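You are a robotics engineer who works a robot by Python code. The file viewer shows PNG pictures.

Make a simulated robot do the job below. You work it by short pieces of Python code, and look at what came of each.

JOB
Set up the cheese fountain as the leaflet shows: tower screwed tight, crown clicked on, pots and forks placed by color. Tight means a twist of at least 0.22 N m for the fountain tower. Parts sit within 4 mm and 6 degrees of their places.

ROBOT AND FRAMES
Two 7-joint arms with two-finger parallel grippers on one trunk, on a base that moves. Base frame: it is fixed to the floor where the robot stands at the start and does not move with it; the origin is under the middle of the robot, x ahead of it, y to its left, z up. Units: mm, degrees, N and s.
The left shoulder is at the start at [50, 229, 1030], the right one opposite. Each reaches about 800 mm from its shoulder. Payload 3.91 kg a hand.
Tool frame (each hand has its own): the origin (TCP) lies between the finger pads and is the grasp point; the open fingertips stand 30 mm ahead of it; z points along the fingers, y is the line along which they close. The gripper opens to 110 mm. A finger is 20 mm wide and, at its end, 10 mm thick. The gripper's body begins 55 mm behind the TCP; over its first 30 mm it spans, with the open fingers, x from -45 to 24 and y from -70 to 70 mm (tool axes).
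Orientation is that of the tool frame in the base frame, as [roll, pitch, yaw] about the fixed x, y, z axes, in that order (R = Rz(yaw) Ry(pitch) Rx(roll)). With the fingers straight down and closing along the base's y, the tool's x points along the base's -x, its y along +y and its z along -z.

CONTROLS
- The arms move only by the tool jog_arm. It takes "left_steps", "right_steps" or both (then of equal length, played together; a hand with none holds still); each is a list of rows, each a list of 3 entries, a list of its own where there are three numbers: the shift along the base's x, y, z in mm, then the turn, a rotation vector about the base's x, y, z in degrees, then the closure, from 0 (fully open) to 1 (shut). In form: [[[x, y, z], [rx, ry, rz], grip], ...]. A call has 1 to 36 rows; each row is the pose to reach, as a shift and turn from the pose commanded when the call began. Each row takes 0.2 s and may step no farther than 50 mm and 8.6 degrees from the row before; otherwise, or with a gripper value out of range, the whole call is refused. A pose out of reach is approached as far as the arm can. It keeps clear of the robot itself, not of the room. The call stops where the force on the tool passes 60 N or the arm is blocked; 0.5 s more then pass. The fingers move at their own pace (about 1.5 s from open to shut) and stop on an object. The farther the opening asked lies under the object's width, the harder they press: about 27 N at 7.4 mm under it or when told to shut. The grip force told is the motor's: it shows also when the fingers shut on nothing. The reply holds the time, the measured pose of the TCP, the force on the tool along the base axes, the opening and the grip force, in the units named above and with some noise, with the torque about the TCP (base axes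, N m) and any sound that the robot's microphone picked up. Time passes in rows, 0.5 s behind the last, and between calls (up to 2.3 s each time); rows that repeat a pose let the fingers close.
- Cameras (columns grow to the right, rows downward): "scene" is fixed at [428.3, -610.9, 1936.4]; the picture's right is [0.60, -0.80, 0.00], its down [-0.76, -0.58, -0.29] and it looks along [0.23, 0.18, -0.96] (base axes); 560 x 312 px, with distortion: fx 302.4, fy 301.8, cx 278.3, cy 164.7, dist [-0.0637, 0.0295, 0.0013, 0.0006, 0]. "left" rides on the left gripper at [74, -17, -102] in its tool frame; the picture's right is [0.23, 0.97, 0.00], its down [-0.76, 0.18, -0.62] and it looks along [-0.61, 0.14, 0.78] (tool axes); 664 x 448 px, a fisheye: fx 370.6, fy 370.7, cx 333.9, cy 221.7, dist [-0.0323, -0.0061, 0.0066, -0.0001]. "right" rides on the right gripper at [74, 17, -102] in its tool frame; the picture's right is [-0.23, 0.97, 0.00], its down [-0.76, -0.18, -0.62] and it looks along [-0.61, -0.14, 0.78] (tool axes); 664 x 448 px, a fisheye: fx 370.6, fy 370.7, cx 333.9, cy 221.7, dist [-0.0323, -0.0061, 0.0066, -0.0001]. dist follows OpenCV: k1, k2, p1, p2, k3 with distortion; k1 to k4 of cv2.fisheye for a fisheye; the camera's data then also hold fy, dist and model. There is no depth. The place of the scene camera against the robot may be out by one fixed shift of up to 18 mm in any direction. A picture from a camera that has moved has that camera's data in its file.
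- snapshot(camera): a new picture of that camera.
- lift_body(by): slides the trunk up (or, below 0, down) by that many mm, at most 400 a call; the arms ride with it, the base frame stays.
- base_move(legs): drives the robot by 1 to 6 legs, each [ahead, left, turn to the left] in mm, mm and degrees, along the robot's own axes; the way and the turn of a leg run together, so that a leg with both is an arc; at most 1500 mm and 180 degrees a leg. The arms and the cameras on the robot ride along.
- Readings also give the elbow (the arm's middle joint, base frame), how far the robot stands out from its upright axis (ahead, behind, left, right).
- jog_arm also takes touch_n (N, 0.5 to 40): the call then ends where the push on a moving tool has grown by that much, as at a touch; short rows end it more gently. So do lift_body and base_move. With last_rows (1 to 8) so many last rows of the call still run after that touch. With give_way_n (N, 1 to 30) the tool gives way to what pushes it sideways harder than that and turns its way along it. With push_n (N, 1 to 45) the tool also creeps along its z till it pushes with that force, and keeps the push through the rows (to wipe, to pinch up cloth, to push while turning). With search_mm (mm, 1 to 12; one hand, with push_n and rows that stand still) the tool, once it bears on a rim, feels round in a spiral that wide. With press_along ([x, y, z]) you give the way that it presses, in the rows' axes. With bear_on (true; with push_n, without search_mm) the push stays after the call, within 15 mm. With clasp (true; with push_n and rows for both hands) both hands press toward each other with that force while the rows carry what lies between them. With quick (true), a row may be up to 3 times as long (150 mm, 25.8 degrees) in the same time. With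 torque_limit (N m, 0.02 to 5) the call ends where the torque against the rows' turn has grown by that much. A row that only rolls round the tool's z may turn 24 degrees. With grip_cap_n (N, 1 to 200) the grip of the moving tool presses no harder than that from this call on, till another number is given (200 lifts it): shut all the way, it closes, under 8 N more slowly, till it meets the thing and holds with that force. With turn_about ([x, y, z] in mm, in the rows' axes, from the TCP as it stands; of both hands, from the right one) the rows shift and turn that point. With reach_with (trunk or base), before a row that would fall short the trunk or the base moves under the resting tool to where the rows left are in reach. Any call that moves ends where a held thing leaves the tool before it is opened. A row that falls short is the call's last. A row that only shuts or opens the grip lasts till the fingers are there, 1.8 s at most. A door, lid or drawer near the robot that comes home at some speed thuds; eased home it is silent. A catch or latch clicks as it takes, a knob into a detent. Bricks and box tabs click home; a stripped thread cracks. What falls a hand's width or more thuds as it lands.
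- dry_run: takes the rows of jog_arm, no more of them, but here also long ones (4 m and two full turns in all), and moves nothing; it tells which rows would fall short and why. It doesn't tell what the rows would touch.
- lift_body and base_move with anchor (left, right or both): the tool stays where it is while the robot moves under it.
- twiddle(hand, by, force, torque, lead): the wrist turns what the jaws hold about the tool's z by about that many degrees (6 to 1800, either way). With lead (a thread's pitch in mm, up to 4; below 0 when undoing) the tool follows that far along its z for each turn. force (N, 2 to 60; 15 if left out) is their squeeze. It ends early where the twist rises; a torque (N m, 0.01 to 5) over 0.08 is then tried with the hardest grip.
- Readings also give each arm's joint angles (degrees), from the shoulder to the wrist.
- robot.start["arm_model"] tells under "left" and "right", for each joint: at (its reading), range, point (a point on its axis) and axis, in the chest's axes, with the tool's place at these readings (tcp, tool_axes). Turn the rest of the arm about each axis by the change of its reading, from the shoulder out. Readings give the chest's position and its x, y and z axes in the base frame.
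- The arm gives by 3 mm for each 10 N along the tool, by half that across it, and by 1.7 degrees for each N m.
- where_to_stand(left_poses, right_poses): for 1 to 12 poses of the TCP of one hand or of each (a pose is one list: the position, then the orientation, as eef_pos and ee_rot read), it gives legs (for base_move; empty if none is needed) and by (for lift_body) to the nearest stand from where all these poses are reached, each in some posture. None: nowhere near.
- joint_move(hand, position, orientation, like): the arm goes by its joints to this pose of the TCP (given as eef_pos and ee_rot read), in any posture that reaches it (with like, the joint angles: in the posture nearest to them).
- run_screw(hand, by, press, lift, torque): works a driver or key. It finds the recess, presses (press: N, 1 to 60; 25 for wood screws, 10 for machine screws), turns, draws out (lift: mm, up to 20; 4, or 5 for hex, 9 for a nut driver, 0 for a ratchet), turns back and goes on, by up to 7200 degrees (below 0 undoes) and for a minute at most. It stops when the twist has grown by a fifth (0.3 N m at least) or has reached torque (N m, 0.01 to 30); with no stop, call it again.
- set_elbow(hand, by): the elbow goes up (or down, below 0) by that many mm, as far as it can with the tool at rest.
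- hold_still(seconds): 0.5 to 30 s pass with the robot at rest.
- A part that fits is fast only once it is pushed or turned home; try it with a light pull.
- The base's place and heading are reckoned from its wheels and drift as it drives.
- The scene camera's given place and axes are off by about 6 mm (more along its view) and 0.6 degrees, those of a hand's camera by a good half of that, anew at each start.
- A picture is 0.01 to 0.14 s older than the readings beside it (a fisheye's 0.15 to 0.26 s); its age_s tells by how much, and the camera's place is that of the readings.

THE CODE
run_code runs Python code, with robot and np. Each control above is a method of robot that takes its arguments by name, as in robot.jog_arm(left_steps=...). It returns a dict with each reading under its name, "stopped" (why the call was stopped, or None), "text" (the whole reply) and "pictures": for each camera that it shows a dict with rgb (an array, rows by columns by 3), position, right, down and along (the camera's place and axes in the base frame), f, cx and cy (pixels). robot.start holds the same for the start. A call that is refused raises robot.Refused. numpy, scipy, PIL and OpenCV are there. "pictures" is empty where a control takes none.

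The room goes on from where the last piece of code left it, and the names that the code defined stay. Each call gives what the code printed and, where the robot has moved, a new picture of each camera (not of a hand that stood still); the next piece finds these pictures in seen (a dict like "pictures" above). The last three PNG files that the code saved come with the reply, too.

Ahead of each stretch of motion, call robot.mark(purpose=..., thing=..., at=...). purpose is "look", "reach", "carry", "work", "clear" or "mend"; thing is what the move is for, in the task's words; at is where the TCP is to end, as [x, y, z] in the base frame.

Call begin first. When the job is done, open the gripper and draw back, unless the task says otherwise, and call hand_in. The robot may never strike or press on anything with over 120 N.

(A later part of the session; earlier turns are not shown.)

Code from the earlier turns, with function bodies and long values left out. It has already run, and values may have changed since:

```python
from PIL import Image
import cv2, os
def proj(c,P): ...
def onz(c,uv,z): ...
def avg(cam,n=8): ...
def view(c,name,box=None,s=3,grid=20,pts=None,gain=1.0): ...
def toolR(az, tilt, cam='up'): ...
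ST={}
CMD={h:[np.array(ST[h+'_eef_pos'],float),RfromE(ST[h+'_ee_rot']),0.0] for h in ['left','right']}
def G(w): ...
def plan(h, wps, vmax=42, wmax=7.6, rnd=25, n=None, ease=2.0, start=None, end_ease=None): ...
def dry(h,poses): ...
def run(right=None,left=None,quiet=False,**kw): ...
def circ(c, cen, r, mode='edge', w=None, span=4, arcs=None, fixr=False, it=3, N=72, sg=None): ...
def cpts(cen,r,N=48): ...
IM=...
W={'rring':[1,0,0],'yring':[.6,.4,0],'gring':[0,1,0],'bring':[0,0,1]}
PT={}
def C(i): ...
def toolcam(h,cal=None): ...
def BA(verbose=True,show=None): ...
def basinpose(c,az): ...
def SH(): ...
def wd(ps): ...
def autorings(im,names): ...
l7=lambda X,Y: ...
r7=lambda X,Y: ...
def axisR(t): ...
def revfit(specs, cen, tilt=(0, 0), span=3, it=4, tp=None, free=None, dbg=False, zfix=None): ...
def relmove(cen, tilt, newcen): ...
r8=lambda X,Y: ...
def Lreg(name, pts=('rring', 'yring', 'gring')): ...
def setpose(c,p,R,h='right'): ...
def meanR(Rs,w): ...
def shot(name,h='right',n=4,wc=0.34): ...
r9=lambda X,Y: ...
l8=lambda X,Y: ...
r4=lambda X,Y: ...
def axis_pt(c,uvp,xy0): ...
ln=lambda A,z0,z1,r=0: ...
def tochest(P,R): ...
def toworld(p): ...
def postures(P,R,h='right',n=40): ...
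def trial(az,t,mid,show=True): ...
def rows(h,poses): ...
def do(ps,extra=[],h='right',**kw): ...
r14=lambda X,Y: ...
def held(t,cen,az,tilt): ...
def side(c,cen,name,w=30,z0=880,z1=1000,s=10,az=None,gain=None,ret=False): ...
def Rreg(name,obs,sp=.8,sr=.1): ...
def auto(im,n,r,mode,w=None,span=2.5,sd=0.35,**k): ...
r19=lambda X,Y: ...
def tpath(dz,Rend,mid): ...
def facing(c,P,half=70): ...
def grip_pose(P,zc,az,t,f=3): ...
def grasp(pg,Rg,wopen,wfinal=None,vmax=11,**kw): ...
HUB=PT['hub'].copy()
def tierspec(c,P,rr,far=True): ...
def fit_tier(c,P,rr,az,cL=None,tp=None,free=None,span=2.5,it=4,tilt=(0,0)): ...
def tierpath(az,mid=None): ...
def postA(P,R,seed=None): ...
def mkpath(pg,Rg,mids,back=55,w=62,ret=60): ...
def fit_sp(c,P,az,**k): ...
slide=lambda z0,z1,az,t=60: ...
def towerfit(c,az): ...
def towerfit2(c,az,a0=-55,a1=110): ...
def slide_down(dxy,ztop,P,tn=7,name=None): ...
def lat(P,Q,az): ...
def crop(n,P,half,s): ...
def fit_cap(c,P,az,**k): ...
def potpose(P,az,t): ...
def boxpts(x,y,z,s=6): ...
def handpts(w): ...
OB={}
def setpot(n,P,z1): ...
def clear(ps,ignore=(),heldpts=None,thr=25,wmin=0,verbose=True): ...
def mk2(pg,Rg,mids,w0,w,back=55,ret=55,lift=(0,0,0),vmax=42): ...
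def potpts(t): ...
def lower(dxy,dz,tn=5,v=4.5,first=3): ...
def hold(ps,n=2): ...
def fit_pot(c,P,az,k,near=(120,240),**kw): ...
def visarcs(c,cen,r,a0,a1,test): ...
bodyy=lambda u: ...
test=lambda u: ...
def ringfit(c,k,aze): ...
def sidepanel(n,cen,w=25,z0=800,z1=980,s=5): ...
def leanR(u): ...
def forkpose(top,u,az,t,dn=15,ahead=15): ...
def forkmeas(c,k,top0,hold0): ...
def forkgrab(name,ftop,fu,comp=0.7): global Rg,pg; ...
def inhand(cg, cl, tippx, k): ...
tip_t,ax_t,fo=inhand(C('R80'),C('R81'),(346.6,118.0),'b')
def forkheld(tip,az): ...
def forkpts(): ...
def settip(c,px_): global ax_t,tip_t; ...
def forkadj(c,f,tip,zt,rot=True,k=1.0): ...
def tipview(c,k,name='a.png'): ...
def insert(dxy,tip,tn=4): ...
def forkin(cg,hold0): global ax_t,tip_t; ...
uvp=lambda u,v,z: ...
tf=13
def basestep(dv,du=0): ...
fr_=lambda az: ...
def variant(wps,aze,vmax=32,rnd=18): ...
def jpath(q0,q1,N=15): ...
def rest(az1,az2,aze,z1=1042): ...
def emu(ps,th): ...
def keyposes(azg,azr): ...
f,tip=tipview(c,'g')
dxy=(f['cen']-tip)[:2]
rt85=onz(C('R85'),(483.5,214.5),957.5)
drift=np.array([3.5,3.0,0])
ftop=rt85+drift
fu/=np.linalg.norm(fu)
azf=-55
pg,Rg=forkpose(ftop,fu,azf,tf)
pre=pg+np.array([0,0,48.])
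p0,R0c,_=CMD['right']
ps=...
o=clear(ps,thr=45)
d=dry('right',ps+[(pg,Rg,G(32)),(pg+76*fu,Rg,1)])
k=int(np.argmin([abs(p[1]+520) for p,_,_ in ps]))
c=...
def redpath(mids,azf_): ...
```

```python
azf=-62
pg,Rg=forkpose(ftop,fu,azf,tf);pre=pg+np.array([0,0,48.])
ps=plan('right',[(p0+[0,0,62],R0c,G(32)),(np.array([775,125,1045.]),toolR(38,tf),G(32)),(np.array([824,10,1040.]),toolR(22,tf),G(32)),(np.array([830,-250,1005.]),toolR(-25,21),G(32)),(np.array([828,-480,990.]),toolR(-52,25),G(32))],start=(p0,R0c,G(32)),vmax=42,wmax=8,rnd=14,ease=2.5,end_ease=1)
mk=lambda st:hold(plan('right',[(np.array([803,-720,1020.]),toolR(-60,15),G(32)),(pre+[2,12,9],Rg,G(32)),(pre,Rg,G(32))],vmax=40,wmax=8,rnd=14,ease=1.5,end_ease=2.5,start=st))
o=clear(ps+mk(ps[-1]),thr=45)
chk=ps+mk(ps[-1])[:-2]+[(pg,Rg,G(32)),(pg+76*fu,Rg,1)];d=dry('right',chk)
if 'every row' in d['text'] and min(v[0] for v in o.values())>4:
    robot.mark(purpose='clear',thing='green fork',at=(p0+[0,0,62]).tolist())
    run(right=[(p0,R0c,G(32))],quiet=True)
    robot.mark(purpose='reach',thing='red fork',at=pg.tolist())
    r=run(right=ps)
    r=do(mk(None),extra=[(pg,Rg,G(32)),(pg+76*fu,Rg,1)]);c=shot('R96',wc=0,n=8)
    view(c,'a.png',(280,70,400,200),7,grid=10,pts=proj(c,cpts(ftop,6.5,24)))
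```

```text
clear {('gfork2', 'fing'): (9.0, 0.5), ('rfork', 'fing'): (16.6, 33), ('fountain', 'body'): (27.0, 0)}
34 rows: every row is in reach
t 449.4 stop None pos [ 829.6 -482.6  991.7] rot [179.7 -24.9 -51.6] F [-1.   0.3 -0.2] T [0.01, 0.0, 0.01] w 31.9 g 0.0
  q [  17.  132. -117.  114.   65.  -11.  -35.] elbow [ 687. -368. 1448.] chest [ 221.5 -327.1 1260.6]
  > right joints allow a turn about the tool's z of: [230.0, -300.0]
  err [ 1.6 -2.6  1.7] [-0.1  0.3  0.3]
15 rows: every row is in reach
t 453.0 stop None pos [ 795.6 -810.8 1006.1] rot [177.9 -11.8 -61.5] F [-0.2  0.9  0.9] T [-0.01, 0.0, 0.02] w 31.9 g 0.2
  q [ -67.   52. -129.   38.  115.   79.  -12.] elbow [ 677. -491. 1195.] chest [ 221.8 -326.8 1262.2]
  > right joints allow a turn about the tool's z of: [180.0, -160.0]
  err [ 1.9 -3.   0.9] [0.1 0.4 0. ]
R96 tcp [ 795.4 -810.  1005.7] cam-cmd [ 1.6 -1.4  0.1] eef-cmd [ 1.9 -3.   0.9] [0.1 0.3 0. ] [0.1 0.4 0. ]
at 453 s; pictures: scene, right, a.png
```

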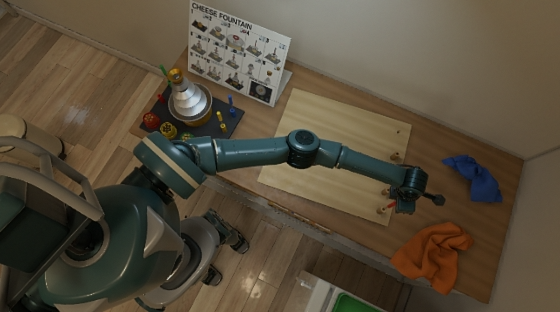

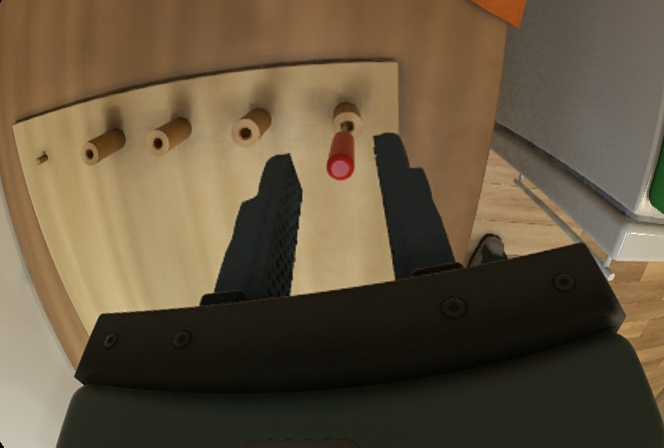

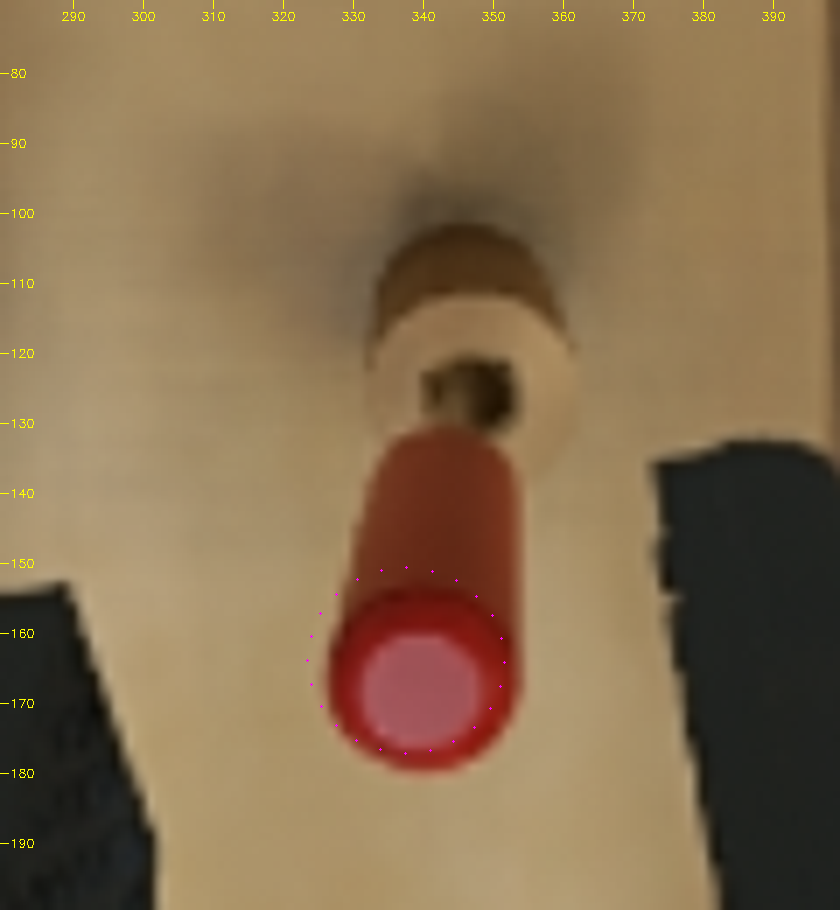

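```python
ftop,fu,fh=forkmeas(c,'r',ftop+[-1.5,0.5,0],np.r_[ftop[:2]+[-6,0.5],859])
pg,Rg=forkpose(ftop,fu,azf,tf)
def redcarry(p0,R0c,a,aze,mids):
    pe,Re=forkheld(np.r_[PT['rh'][:2],877],aze)
    up=plan('right',[(p0+56*a,R0c)],vmax=17,ease=2,end_ease=0.01,start=(p0,R0c,1.))
    A=up+plan('right',[(p0+76*a,R0c),(p0+[8,70,88],toolR(-55,tf))]+[(np.array(p,float),fr_(az)) for p,az in mids],start=up[-1],vmax=40,wmax=7.5,rnd=14,ease=1.5,end_ease=1)
    mkB=lambda st:hold(plan('right',[(np.array([800,40,1078.]),fr_(aze-15)),(np.array([735,105,1082.]),fr_(aze-8)),(np.array([660,130,1068.]),fr_(aze-2)),(pe+[8,-6,12],fr_(aze)),(pe,Re)],start=st,vmax=28,wmax=7,rnd=16,ease=1.5,end_ease=4))
    return A,mkB,pe,Re
for mids in ([((830,-400,1050),-15),((826,-70,1065),25)],[((860,-400,1040),-25),((826,-70,1065),20)]):
    A,mkB,pe,Re=redcarry(pg,Rg,fu,50,mids);B=mkB(A[-1])
    chk=[(pg,Rg,1)]+A[3::1]+B[1:-2:2]+[(pe,Re,1),(pe-[0,0,66],Re,1)]
    print(len(chk));d=dry('right',chk[-36:] if len(chk)<=36 else [chk[0]]+chk[1::2][:34]+[chk[-1]])
o=clear(A+B,ignore=['rfh','rfork'],heldpts=forkpts(),wmin=12,thr=50);clear([(pe-[0,0,k],Re,G(32)) for k in (0,30,62)],thr=60)
```

```text
outer [ 793.4 -808.3  953.5] 0.07 flat [ 793.7 -808.9  957.5] 0.07 stand [ 788.5 -808.7  859. ] 0.14
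top [ 793.6 -808.6  957.5] lean deg [1.9 0. ]
34
34 rows: every row is in reach
34
34 rows: every row is in reach
clear {('rh', 'held'): (13.0, 43), ('fountain', 'body'): (14.8, 37.5), ('fountain', 'held'): (32.7, 35.5), ('gfork2', 'held'): (42.7, 36)}
clear {('fountain', 'body'): (18.0, 2), ('gfork2', 'fing'): (42.6, 2), ('fountain', 'fing'): (48.5, 2)}
at 453 s; pictures: scene, a.png
```

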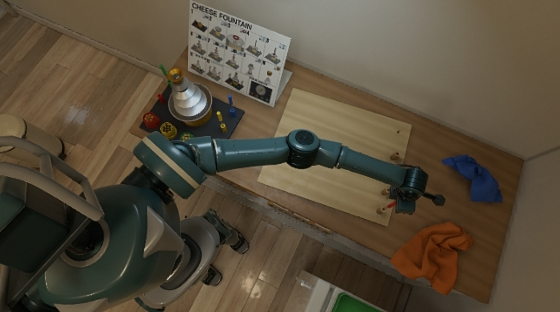

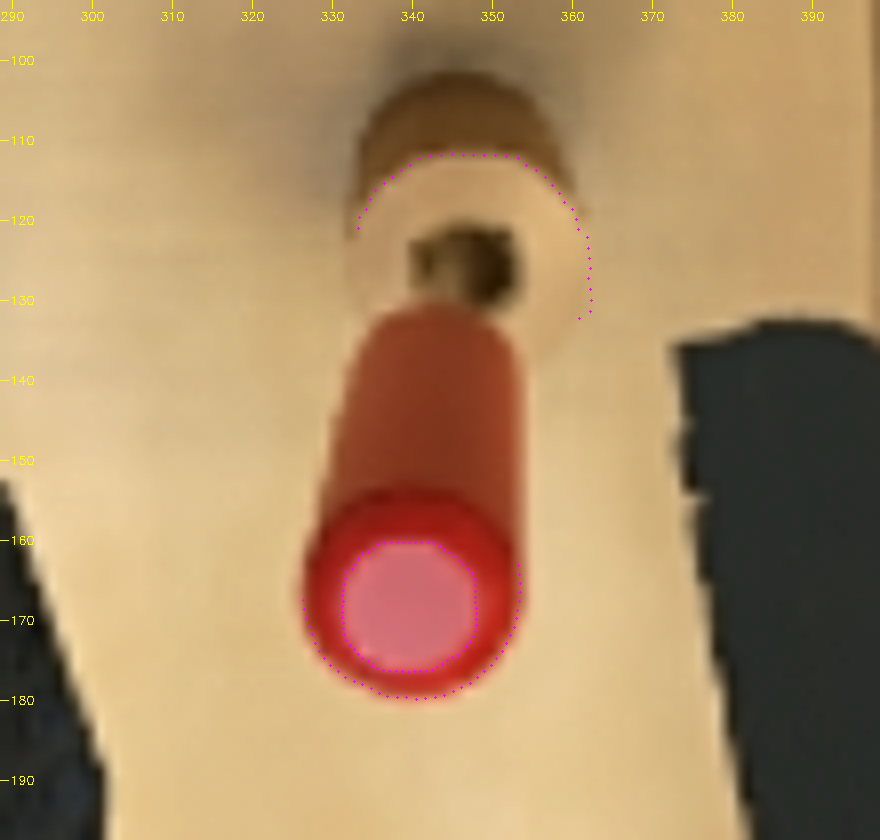

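```python
r=forkgrab('red fork',ftop,fu);c=shot('R97',wc=0,n=6)
F=np.array(r['right_wrist_force']);a=forkin(c,fh)
OB.pop('rfork',None)
p0,R0c,_=CMD['right']
aze=30
A,mkB,pe,Re=redcarry(p0,R0c,a,aze,[((835,-400,1050),-18),((826,-90,1062),10)]);B=mkB(A[-1])
o=clear(A+B,ignore=['rfh'],heldpts=forkpts(),wmin=12,thr=50);clear([(pe-[0,0,k],Re,G(32)) for k in (0,30,62)],thr=60)
chk=A[2:]+B[1:-2:2]+[(pe,Re,1),(pe-[0,0,66],Re,1)];print(len(chk));d=dry('right',chk[-36:])
d1=dry('right',A)
if 9<r['right_width']<14 and np.linalg.norm(F)<4 and 'every row' in d1['text'] and min(v[0] for v in o.values())>5 and np.hypot(*np.degrees(a[:2]))<3.5:
    robot.mark(purpose='carry',thing='red fork',at=(pe-[0,0,62]).tolist())
    r=run(right=A)
    B=mkB(None);d=dry('right',B+[(pe-[0,0,30],Re,1),(pe-[0,0,68],Re,1)])
    c=shot('R98',wc=0,n=12);u=proj(c,c['tcp'][0]+c['tcp'][1]@tip_t);print(u)
    view(c,'a.png',(u[0]-28,u[1]-30,u[0]+28,u[1]+32),14,grid=5,gain=1.2,pts=[u])
```

```text
10 rows: every row is in reach
t 455.4 stop None pos [ 792.8 -806.4  956.5] rot [178.  -12.1 -61.5] F [-0.9 -0.6 -0.3] T [0.01, 0.03, 0.0] w 11.6 g 27.3
  q [ -62.   51. -128.   36.  113.   72.  -11.] elbow [ 672. -489. 1172.] chest [ 221.7 -326.9 1262.1]
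  > right joints allow a turn about the tool's z of: [180.0, -160.0]
  err [ 2.1 -2.3 -0.3] [-0.   0.4  0.1]
R97 tcp [ 792.9 -805.7  956. ] cam-cmd [ 2.2 -0.9 -1.3] eef-cmd [ 2.1 -2.3 -0.3] [0.1 0.5 0.1] [-0.   0.4  0.1]
stand [ 788.  -809.2  859. ] 0.14 handle [ 794.1 -807.7  953.5] 0.46 lean [2.4 0.6] tip_t [-29.9   0.9 144.1] handle_t [ 1.7 -0.2  2.9]
clear {('rh', 'held'): (13.0, 40), ('fountain', 'body'): (23.9, 35.5), ('fountain', 'held'): (32.8, 35), ('gfork2', 'held'): (43.5, 35)}
clear {('fountain', 'body'): (33.8, 2), ('fountain', 'fing'): (46.8, 2), ('gfork2', 'fing'): (49.7, 1.5)}
33
33 rows: every row is in reach
25 rows: every row is in reach
t 461.3 stop None pos [ 828.7  -91.8 1061. ] rot [180.  -12.7  10. ] F [-0.6  0.5 -0.5] T [-0.02, 0.01, 0.01] w 11.6 g 27.2
  q [-20. 146. -50. 109. -24.  22.  40.] elbow [ 643. -201. 1491.] chest [ 221.1 -325.7 1261.3]
  > right joints allow a turn about the tool's z of: [130.0, -250.0]
  err [ 2.7 -1.8 -1. ] [-0.4 -0.1  0. ]
20 rows: every row is in reach
R98 tcp [ 828.9  -91.4 1061. ] cam-cmd [ 3.2 -1.  -1. ] eef-cmd [ 2.7 -1.8 -1. ] [-0.5 -0.   0.1] [-0.4 -0.1  0. ]
[346.4 120.2]
at 461 s; pictures: scene, right, c.png, a.png
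```

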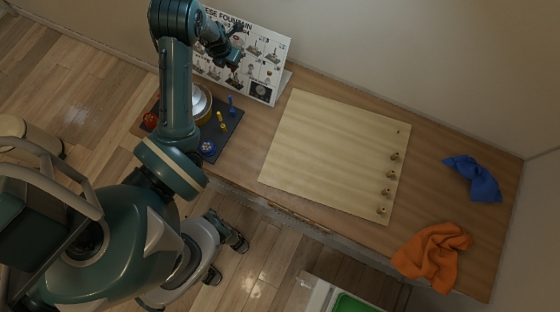

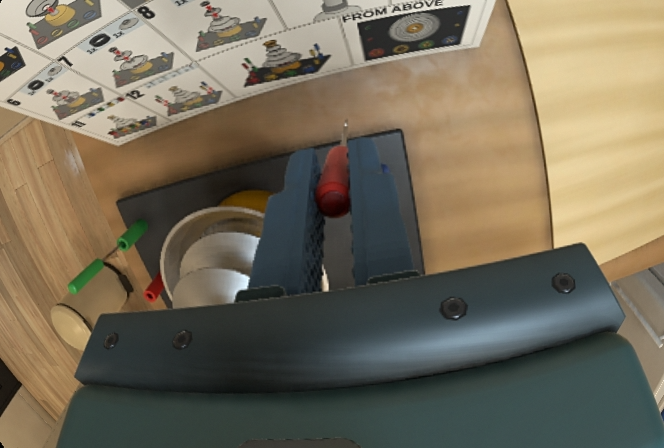

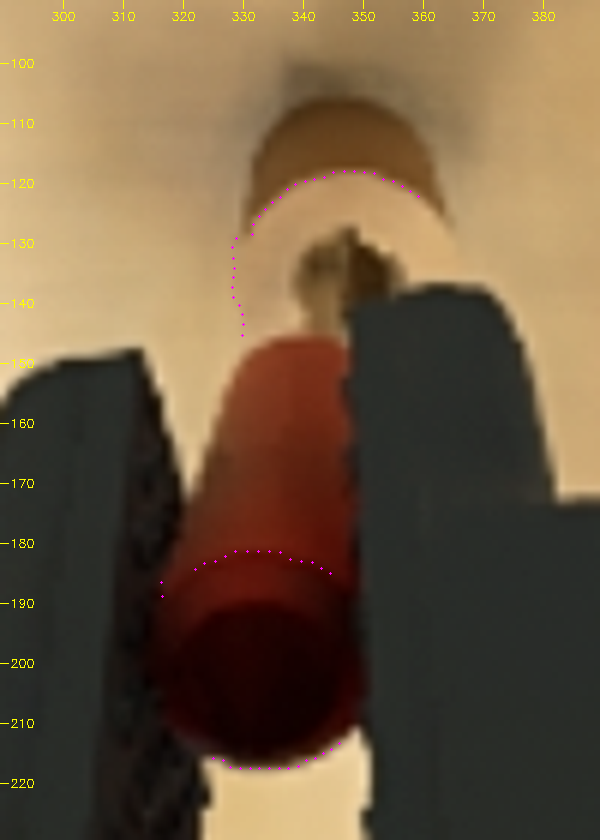

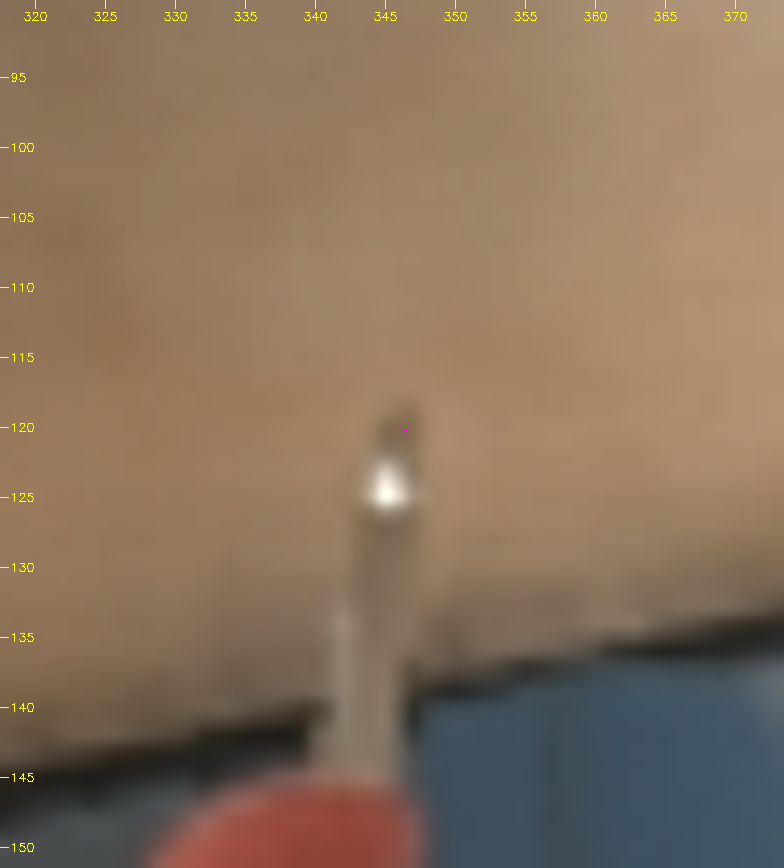

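```python
tip=settip(c,(345.7,121.1))
pe,Re=forkheld(np.r_[PT['rh'][:2],877],aze)
B=hold(plan('right',[(np.array([806,45,1085.]),fr_(17)),(np.array([738,110,1092.]),fr_(23)),(np.array([660,136,1080.]),fr_(28)),(pe+[6,-4,22],fr_(aze)),(pe,Re)],vmax=24,wmax=7,rnd=16,ease=2,end_ease=4))
o=clear(B,heldpts=forkpts(),wmin=12,thr=55)
r=do(B,extra=[(pe-[0,0,30],Re,1),(pe-[0,0,68],Re,1)]);c=shot('R99',wc=0,n=12);f,tip=tipview(c,'r')
```

```text
tip [830.8 -91.4 913.9] lean [0.2 0.2]
clear {('rh', 'held'): (13.0, 19), ('fountain', 'body'): (36.0, 14.5), ('gfork2', 'held'): (38.1, 13), ('fountain', 'held'): (44.9, 12.5)}
24 rows: every row is in reach
t 465.7 stop None pos [ 628.8  155.8 1023.6] rot [180.  -12.9  30.1] F [-0.2  0.4 -0.6] T [0.02, 0.0, -0.03] w 11.6 g 27.0
  q [-53. 140.  21.  93. -74.  50.  91.] elbow [ 657.  -94. 1390.] chest [ 220.5 -326.2 1259.8]
  > right joints allow a turn about the tool's z of: [80.0, -260.0]
  err [ 4.  -0.1 -0.5] [-0.1 -0.1  0.1]
R99 tcp [ 628.4  156.2 1023.4] cam-cmd [ 3.3  0.8 -0.9] eef-cmd [ 4.  -0.1 -0.5] [-0.2 -0.2  0.1] [-0.1 -0.1  0.1]
holder [628.5 157.1 863.7] 0.09 tip [630.8 157.1 876.3] lean [-0.2  0.2] holder-tip [-2.35, -0.0]
at 466 s; pictures: scene, right, a.png
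```

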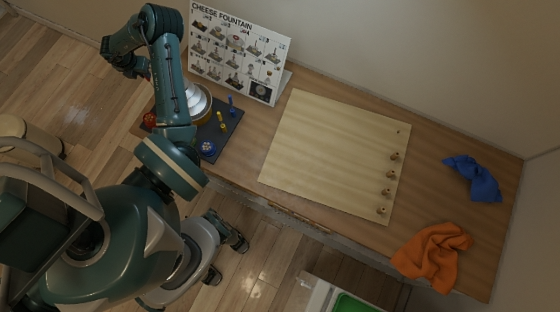

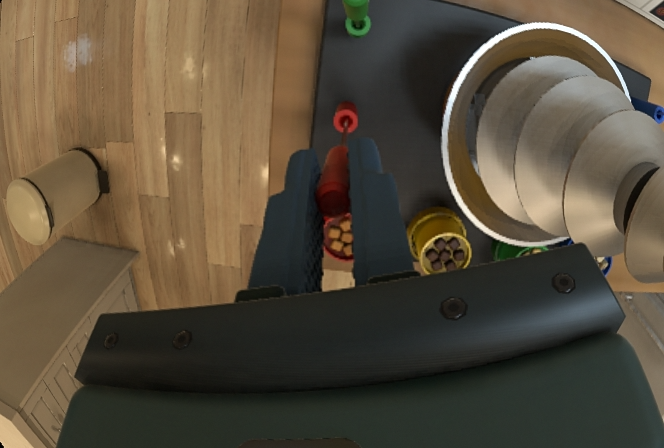

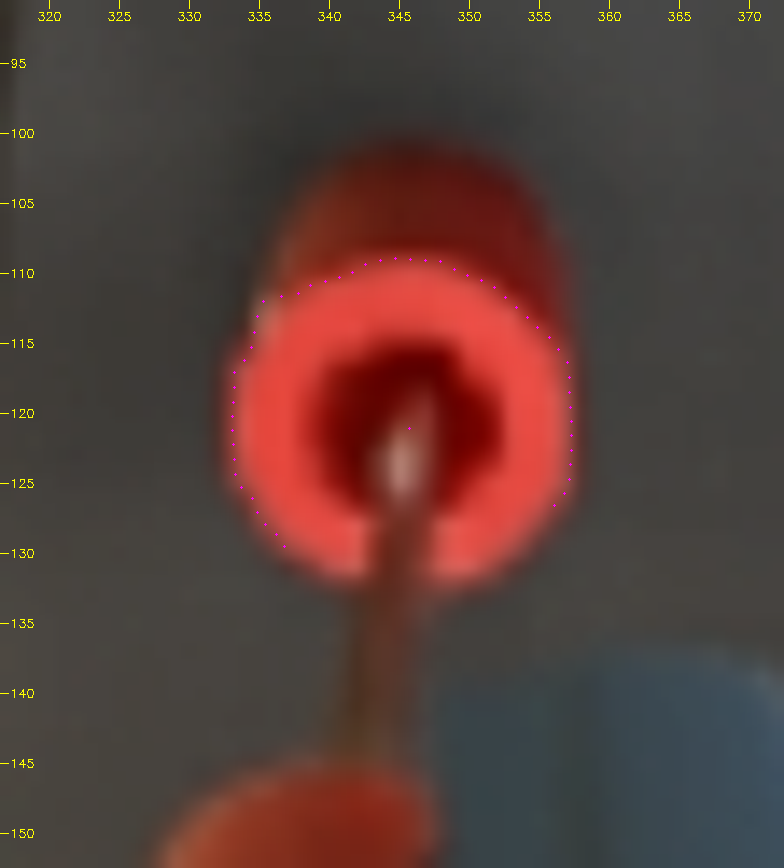

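```python
pn,Rn=forkadj(c,f,tip,869,rot=False,k=0.8)
r=do(hold(plan('right',[(pn,Rn)],n=3,ease=1)));c=shot('R100',wc=0,n=12)
f,tip=tipview(c,'r')
dxy=(f['cen']-tip)[:2]
if np.linalg.norm(dxy)<1.3:
    r=insert(dxy*0.7,tip);c=shot('R101',wc=0,n=8);print('tip',c['tcp'][0]+c['tcp'][1]@tip_t)
    view(c,'b.png',(290,90,390,220),6,grid=10,gain=1.3)
```

```text
tip shift [-1.9 -0.  -7.3]
5 rows: every row is in reach
t 466.8 stop None pos [ 625.8  154.1 1016.2] rot [179.9 -12.9  30.1] F [ 0.3 -0.9 -0.7] T [0.0, 0.03, -0.03] w 11.6 g 27.0
  q [-54. 140.  21.  93. -74.  49.  92.] elbow [ 657.  -91. 1390.] chest [ 220.5 -326.1 1259.8]
  > right joints allow a turn about the tool's z of: [80.0, -260.0]
  err [ 2.9 -1.8 -0.6] [-0.2 -0.2  0.1]
R100 tcp [ 625.7  154.9 1015.9] cam-cmd [ 2.8 -0.2 -1.2] eef-cmd [ 2.9 -1.8 -0.6] [-0.2 -0.3  0. ] [-0.2 -0.2  0.1]
holder [627.3 156.7 863.7] 0.1 tip [628.2 155.6 868.8] lean [-0.2  0.2] holder-tip [-0.96, 1.06]
at 467 s; pictures: scene, right, a.png
```

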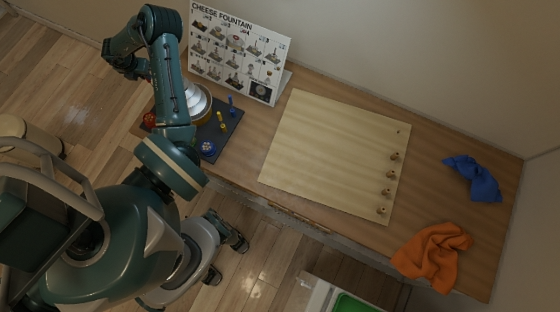

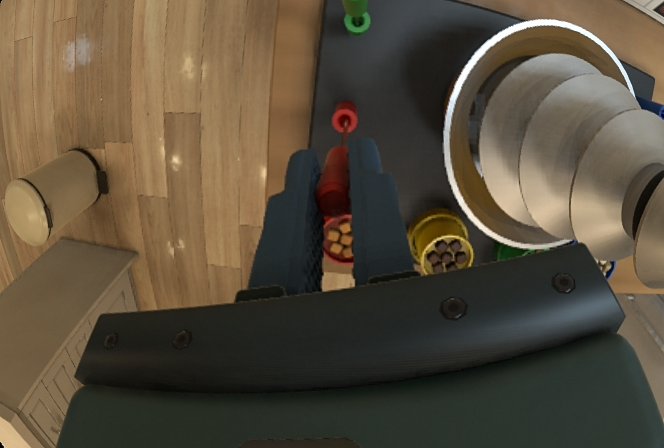

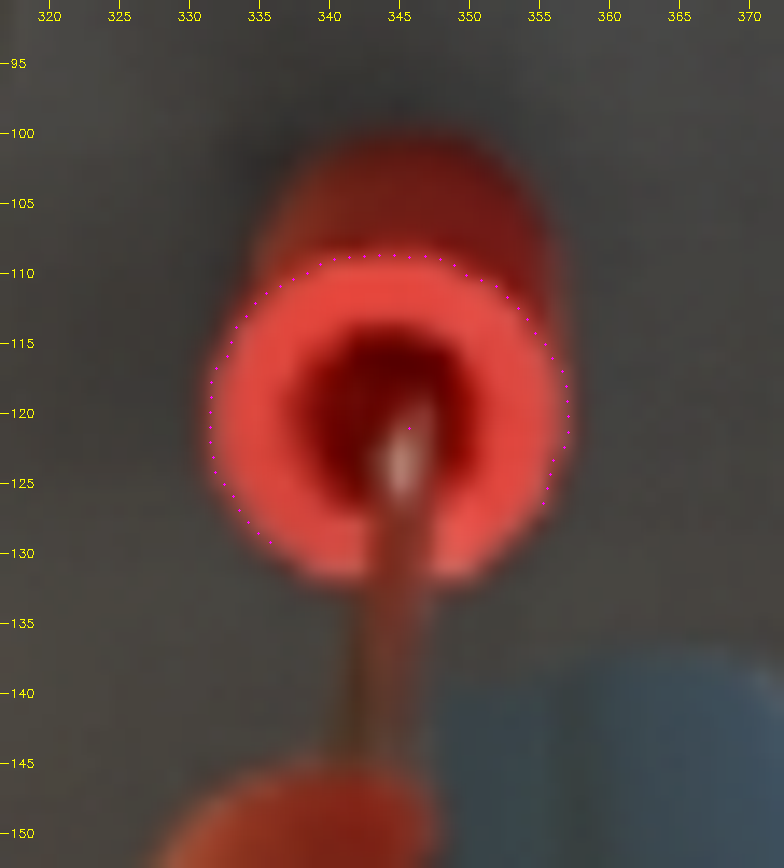

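```python
r=insert(dxy*0.8,tip);c=shot('R101',wc=0,n=8);print('tip',c['tcp'][0]+c['tcp'][1]@tip_t)
view(c,'b.png',(290,90,390,220),6,grid=10,gain=1.3)
```

```text
14 rows: every row is in reach
t 470.5 stop stopped in row 14 (right hand): the force on the tool changed by as much as was asked; the commanded pose now lies on the row's line, as far along as the tool got pos [623.7 156.5 961.3] rot [180.  -12.9  30.1] F [-0.1  0.2  0.7] T [0.03, 0.03, 0.0] w 11.6 g 27.0
  q [-64. 140.  24.  90. -80.  45.  96.] elbow [ 656.  -74. 1349.] chest [ 220.9 -325.7 1261.2]
  > right joints allow a turn about the tool's z of: [80.0, -270.0]
  > stopped in row 14 (right hand): the force on the tool changed by as much as was asked; the commanded pose now lies on the row's line, as far along as the tool got
  err [ 1.6 -0.2  3.6] [-0.1 -0.1  0.1]
R101 tcp [624.  156.2 961. ] cam-cmd [ 0.6 -0.6 -0.6] eef-cmd [0. 0. 0.] [-0.1 -0.1 -0.2] [0. 0. 0.]
tip [626.4 157.1 813.9]
at 470 s; pictures: scene, right, b.png
```

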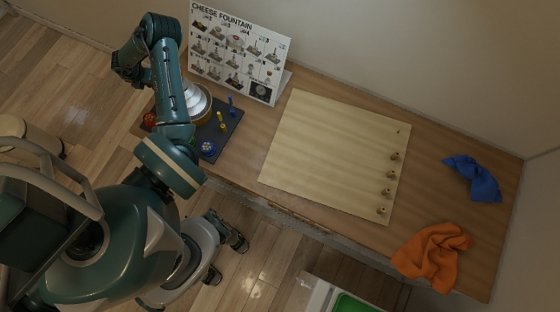

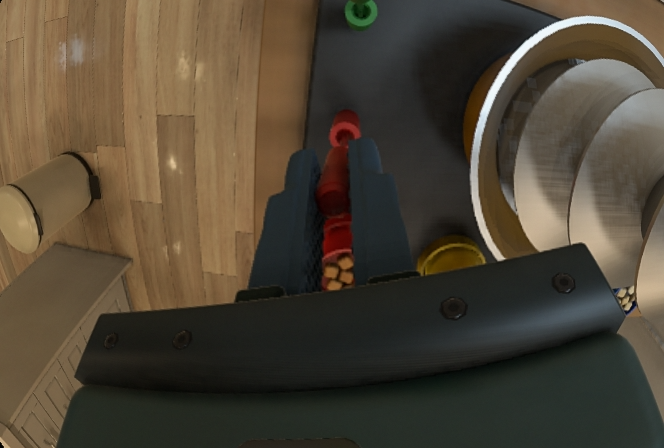

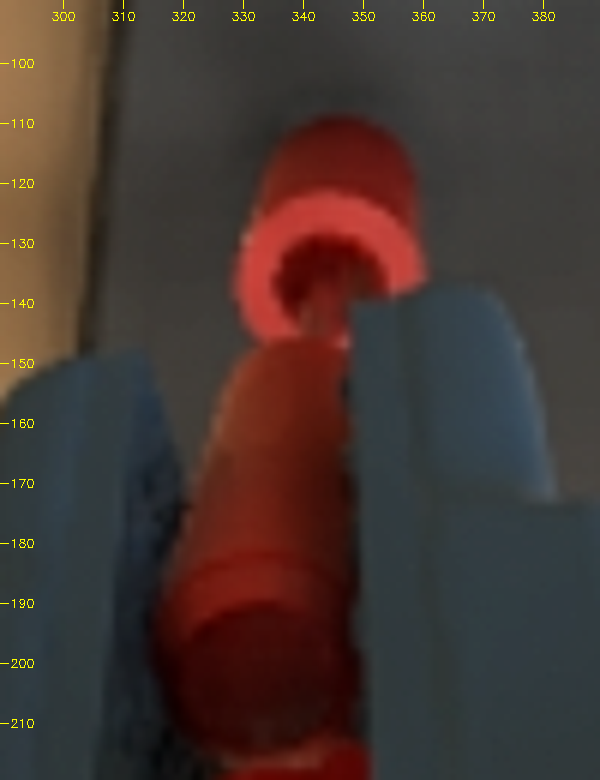

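```python
OB['rfork2']=[(626.4,157,7,800,964)]
p0,R0c,_=CMD['right'];ok=False
for P_,az,t in [((575,70,1200),5,32),((600,90,1200),15,28),((615,120,1200),30,20)]:
    ps=hold(plan('right',[(p0+[0,0,70],R0c,G(34)),(p0+[-8,-8,150],toolR(26,17),G(70)),(np.array(P_,float),toolR(az,t),0.)],start=(p0,R0c,G(34)),vmax=36,wmax=7,rnd=14,ease=2.5))
    o=clear(ps,thr=40);d=dry('right',ps)
    if 'every row' in d['text'] and min(v[0] for v in o.values())>5: ok=True;break
if ok:
    robot.mark(purpose='clear',thing='red fork',at=list(map(float,P_)))
    run(right=[(p0,R0c,G(34))],quiet=True)
    r=run(right=ps);c=shot('R102',wc=0,n=10);view(c,'a.png',s=2.4,grid=0,gain=1.2)
    IM['L102']=('left',1,avg('left',12));view(C('L102'),'b.png',(230,0,500,180),5,grid=0,gain=1.3)
    a=avg('scene',10)['rgb'];Image.fromarray(np.clip(cv2.resize(a.astype(np.float32)*1.3,None,fx=3,fy=3,interpolation=cv2.INTER_CUBIC),0,255).astype(np.uint8)).save('s.png')
```

```text
clear {('rfork2', 'fing'): (9.1, 0.5), ('fountain', 'body'): (35.4, 0)}
13 rows: every row is in reach
t 473.7 stop None pos [ 573.1   69.9 1199. ] rot [180.  -32.3   5.3] F [0.3 0.3 0.3] T [0.01, -0.03, 0.03] w 108.0 g 0.0
  q [-33. 137.  38. 115. -81.  92. 133.] elbow [ 665. -158. 1450.] chest [ 220.8 -325.6 1260.8]
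  > right joints allow a turn about the tool's z of: [40.0, -300.0]
  err [-1.9 -0.1 -1. ] [ 0.  -0.3  0.3]
R102 tcp [ 573.7   70.3 1199.1] cam-cmd [-0.8  0.8 -0.7] eef-cmd [-1.9 -0.1 -1. ] [ 0.  -0.2  0.2] [ 0.  -0.3  0.3]
at 474 s; pictures: scene, right, a.png, b.png, s.png
```

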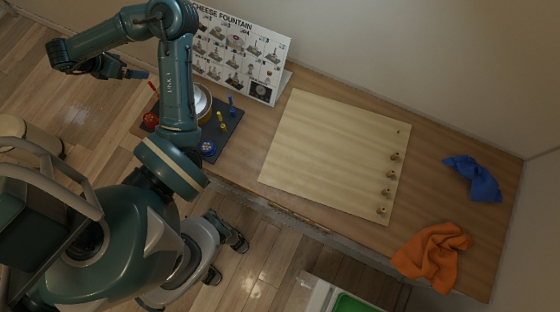

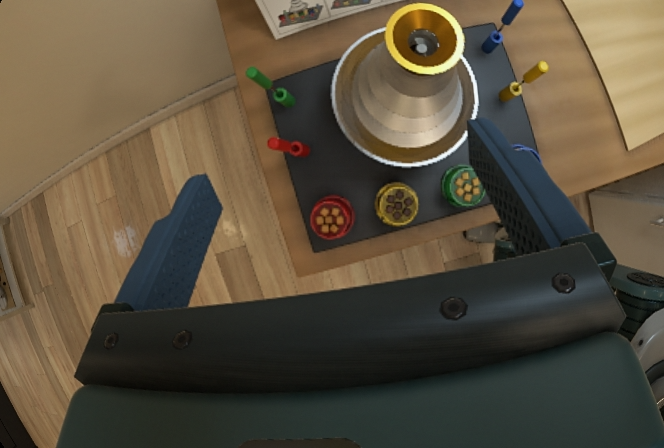

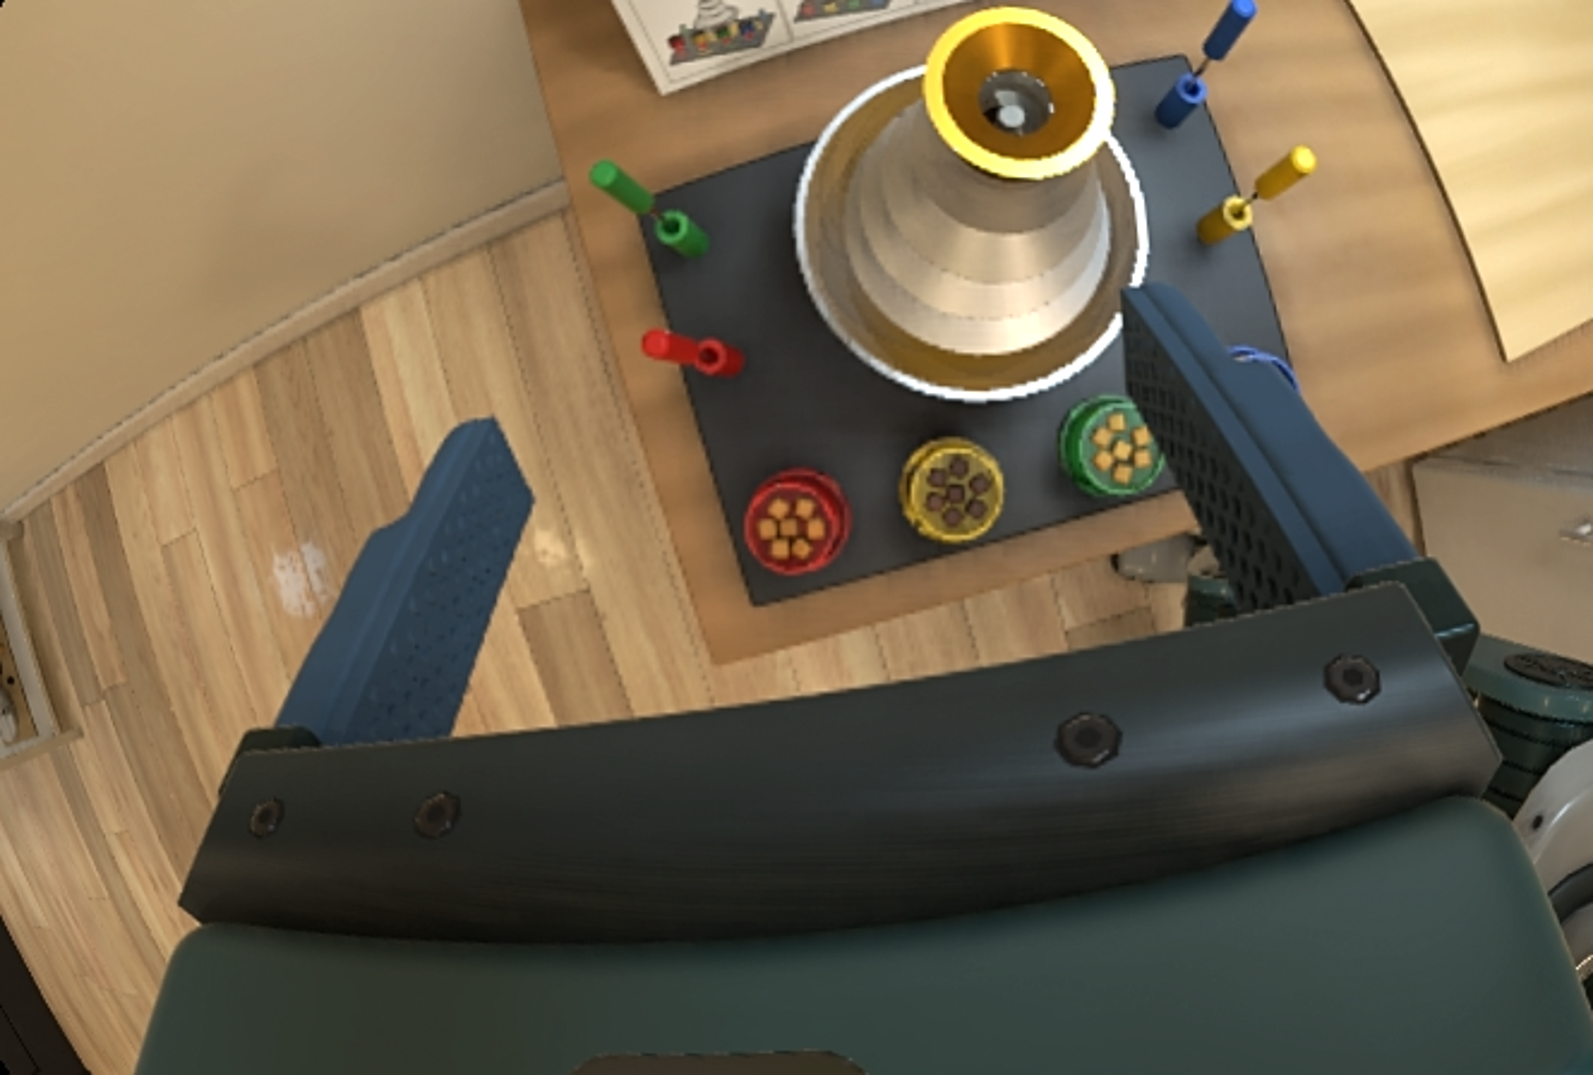

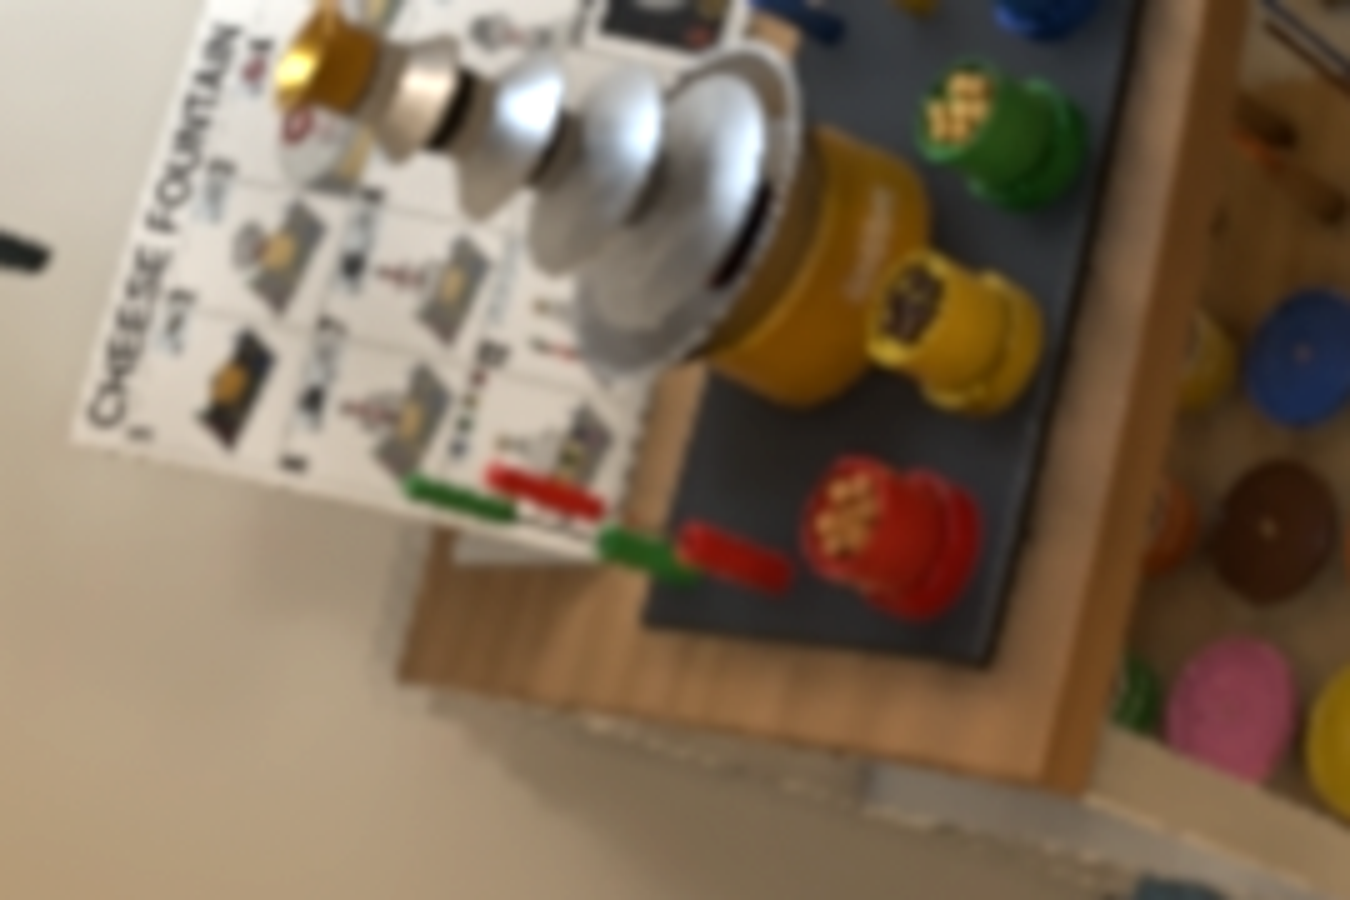

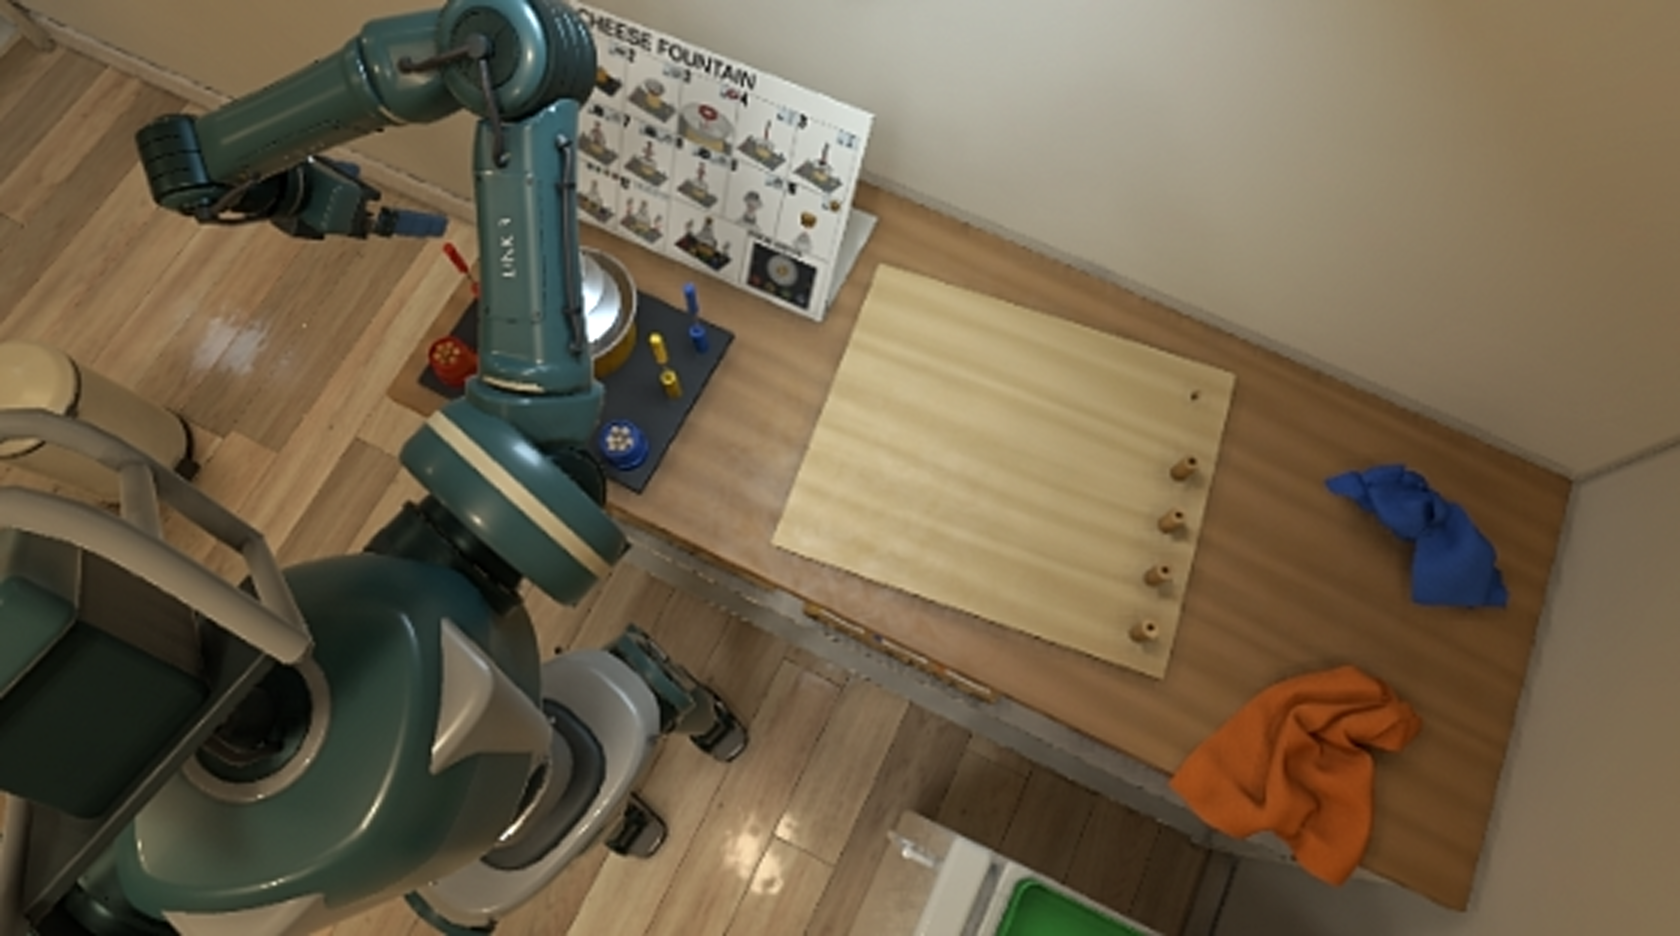

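```python
c=C('R102');s=2.4;P_=lambda X,Y:((X+.5)/s-.5,(Y+.5)/s-.5)
for n,top,hol in [('green',(603,174),(673,227)),('red',(656,344),(712,355)),('yellow',(1302,157),(1237,211)),('blue',(1243,7),(1189,90))]:
    T=onz(c,P_(*top),962.5);H=onz(c,P_(*hol),863.7);d_=np.linalg.norm((T-H)[:2]);print(n,'top off holder axis %.1f mm, lean about %.1f deg'%(d_,np.degrees(np.arctan(d_/148))))
xb,_=revfit([(c,0,84.5,'ridge',None,[(20,200)])],[HUB[0],HUB[1]+3,901],tp=0.01,span=6,zfix=0.01)
xk,_=revfit([(c,0,26.6,'in',[1,1,-1],None),(c,0,21.7,'out',[0,1,0],None)],[HUB[0],HUB[1]+3,1086],span=4,it=5,zfix=1)
for k in 'ry':
    a=circ(c,np.r_[PT[k+'ring'][:2]+[-1,2],858.5],23.35,'ridge',W[k+'ring'],span=4,fixr=True)
    print(k,'pot centre',a['cen'],'ring on map',PT[k+'ring'],'basin on map offset',xb[:2]-HUB[:2])
print(ST['left_width'],ST['right_width'])
```

```text
green top off holder axis 7.0 mm, lean about 2.7 deg
red top off holder axis 2.3 mm, lean about 0.9 deg
yellow top off holder axis 5.0 mm, lean about 1.9 deg
blue top off holder axis 7.7 mm, lean about 3.0 deg
fit [676.4  14.8 901. ] tilt [-0. -0.] {} res [(45, 0.13)]
fit [ 673.6   14.1 1090.1] tilt [-0.2  0.1] {} res [(89, 0.2), (90, 0.22)]
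r pot centre [531.7 124.6 858.5] ring on map [533.2 121.8 827.5] basin on map offset [1.  4.3]
y pot centre [542.5  34.8 858.5] ring on map [542.3  34.  827.5] basin on map offset [1.  4.3]
110.1 108.0
at 474 s; pictures: none, as the robot has not moved
```

Request:
hand_in()

```text
Handed in.
```

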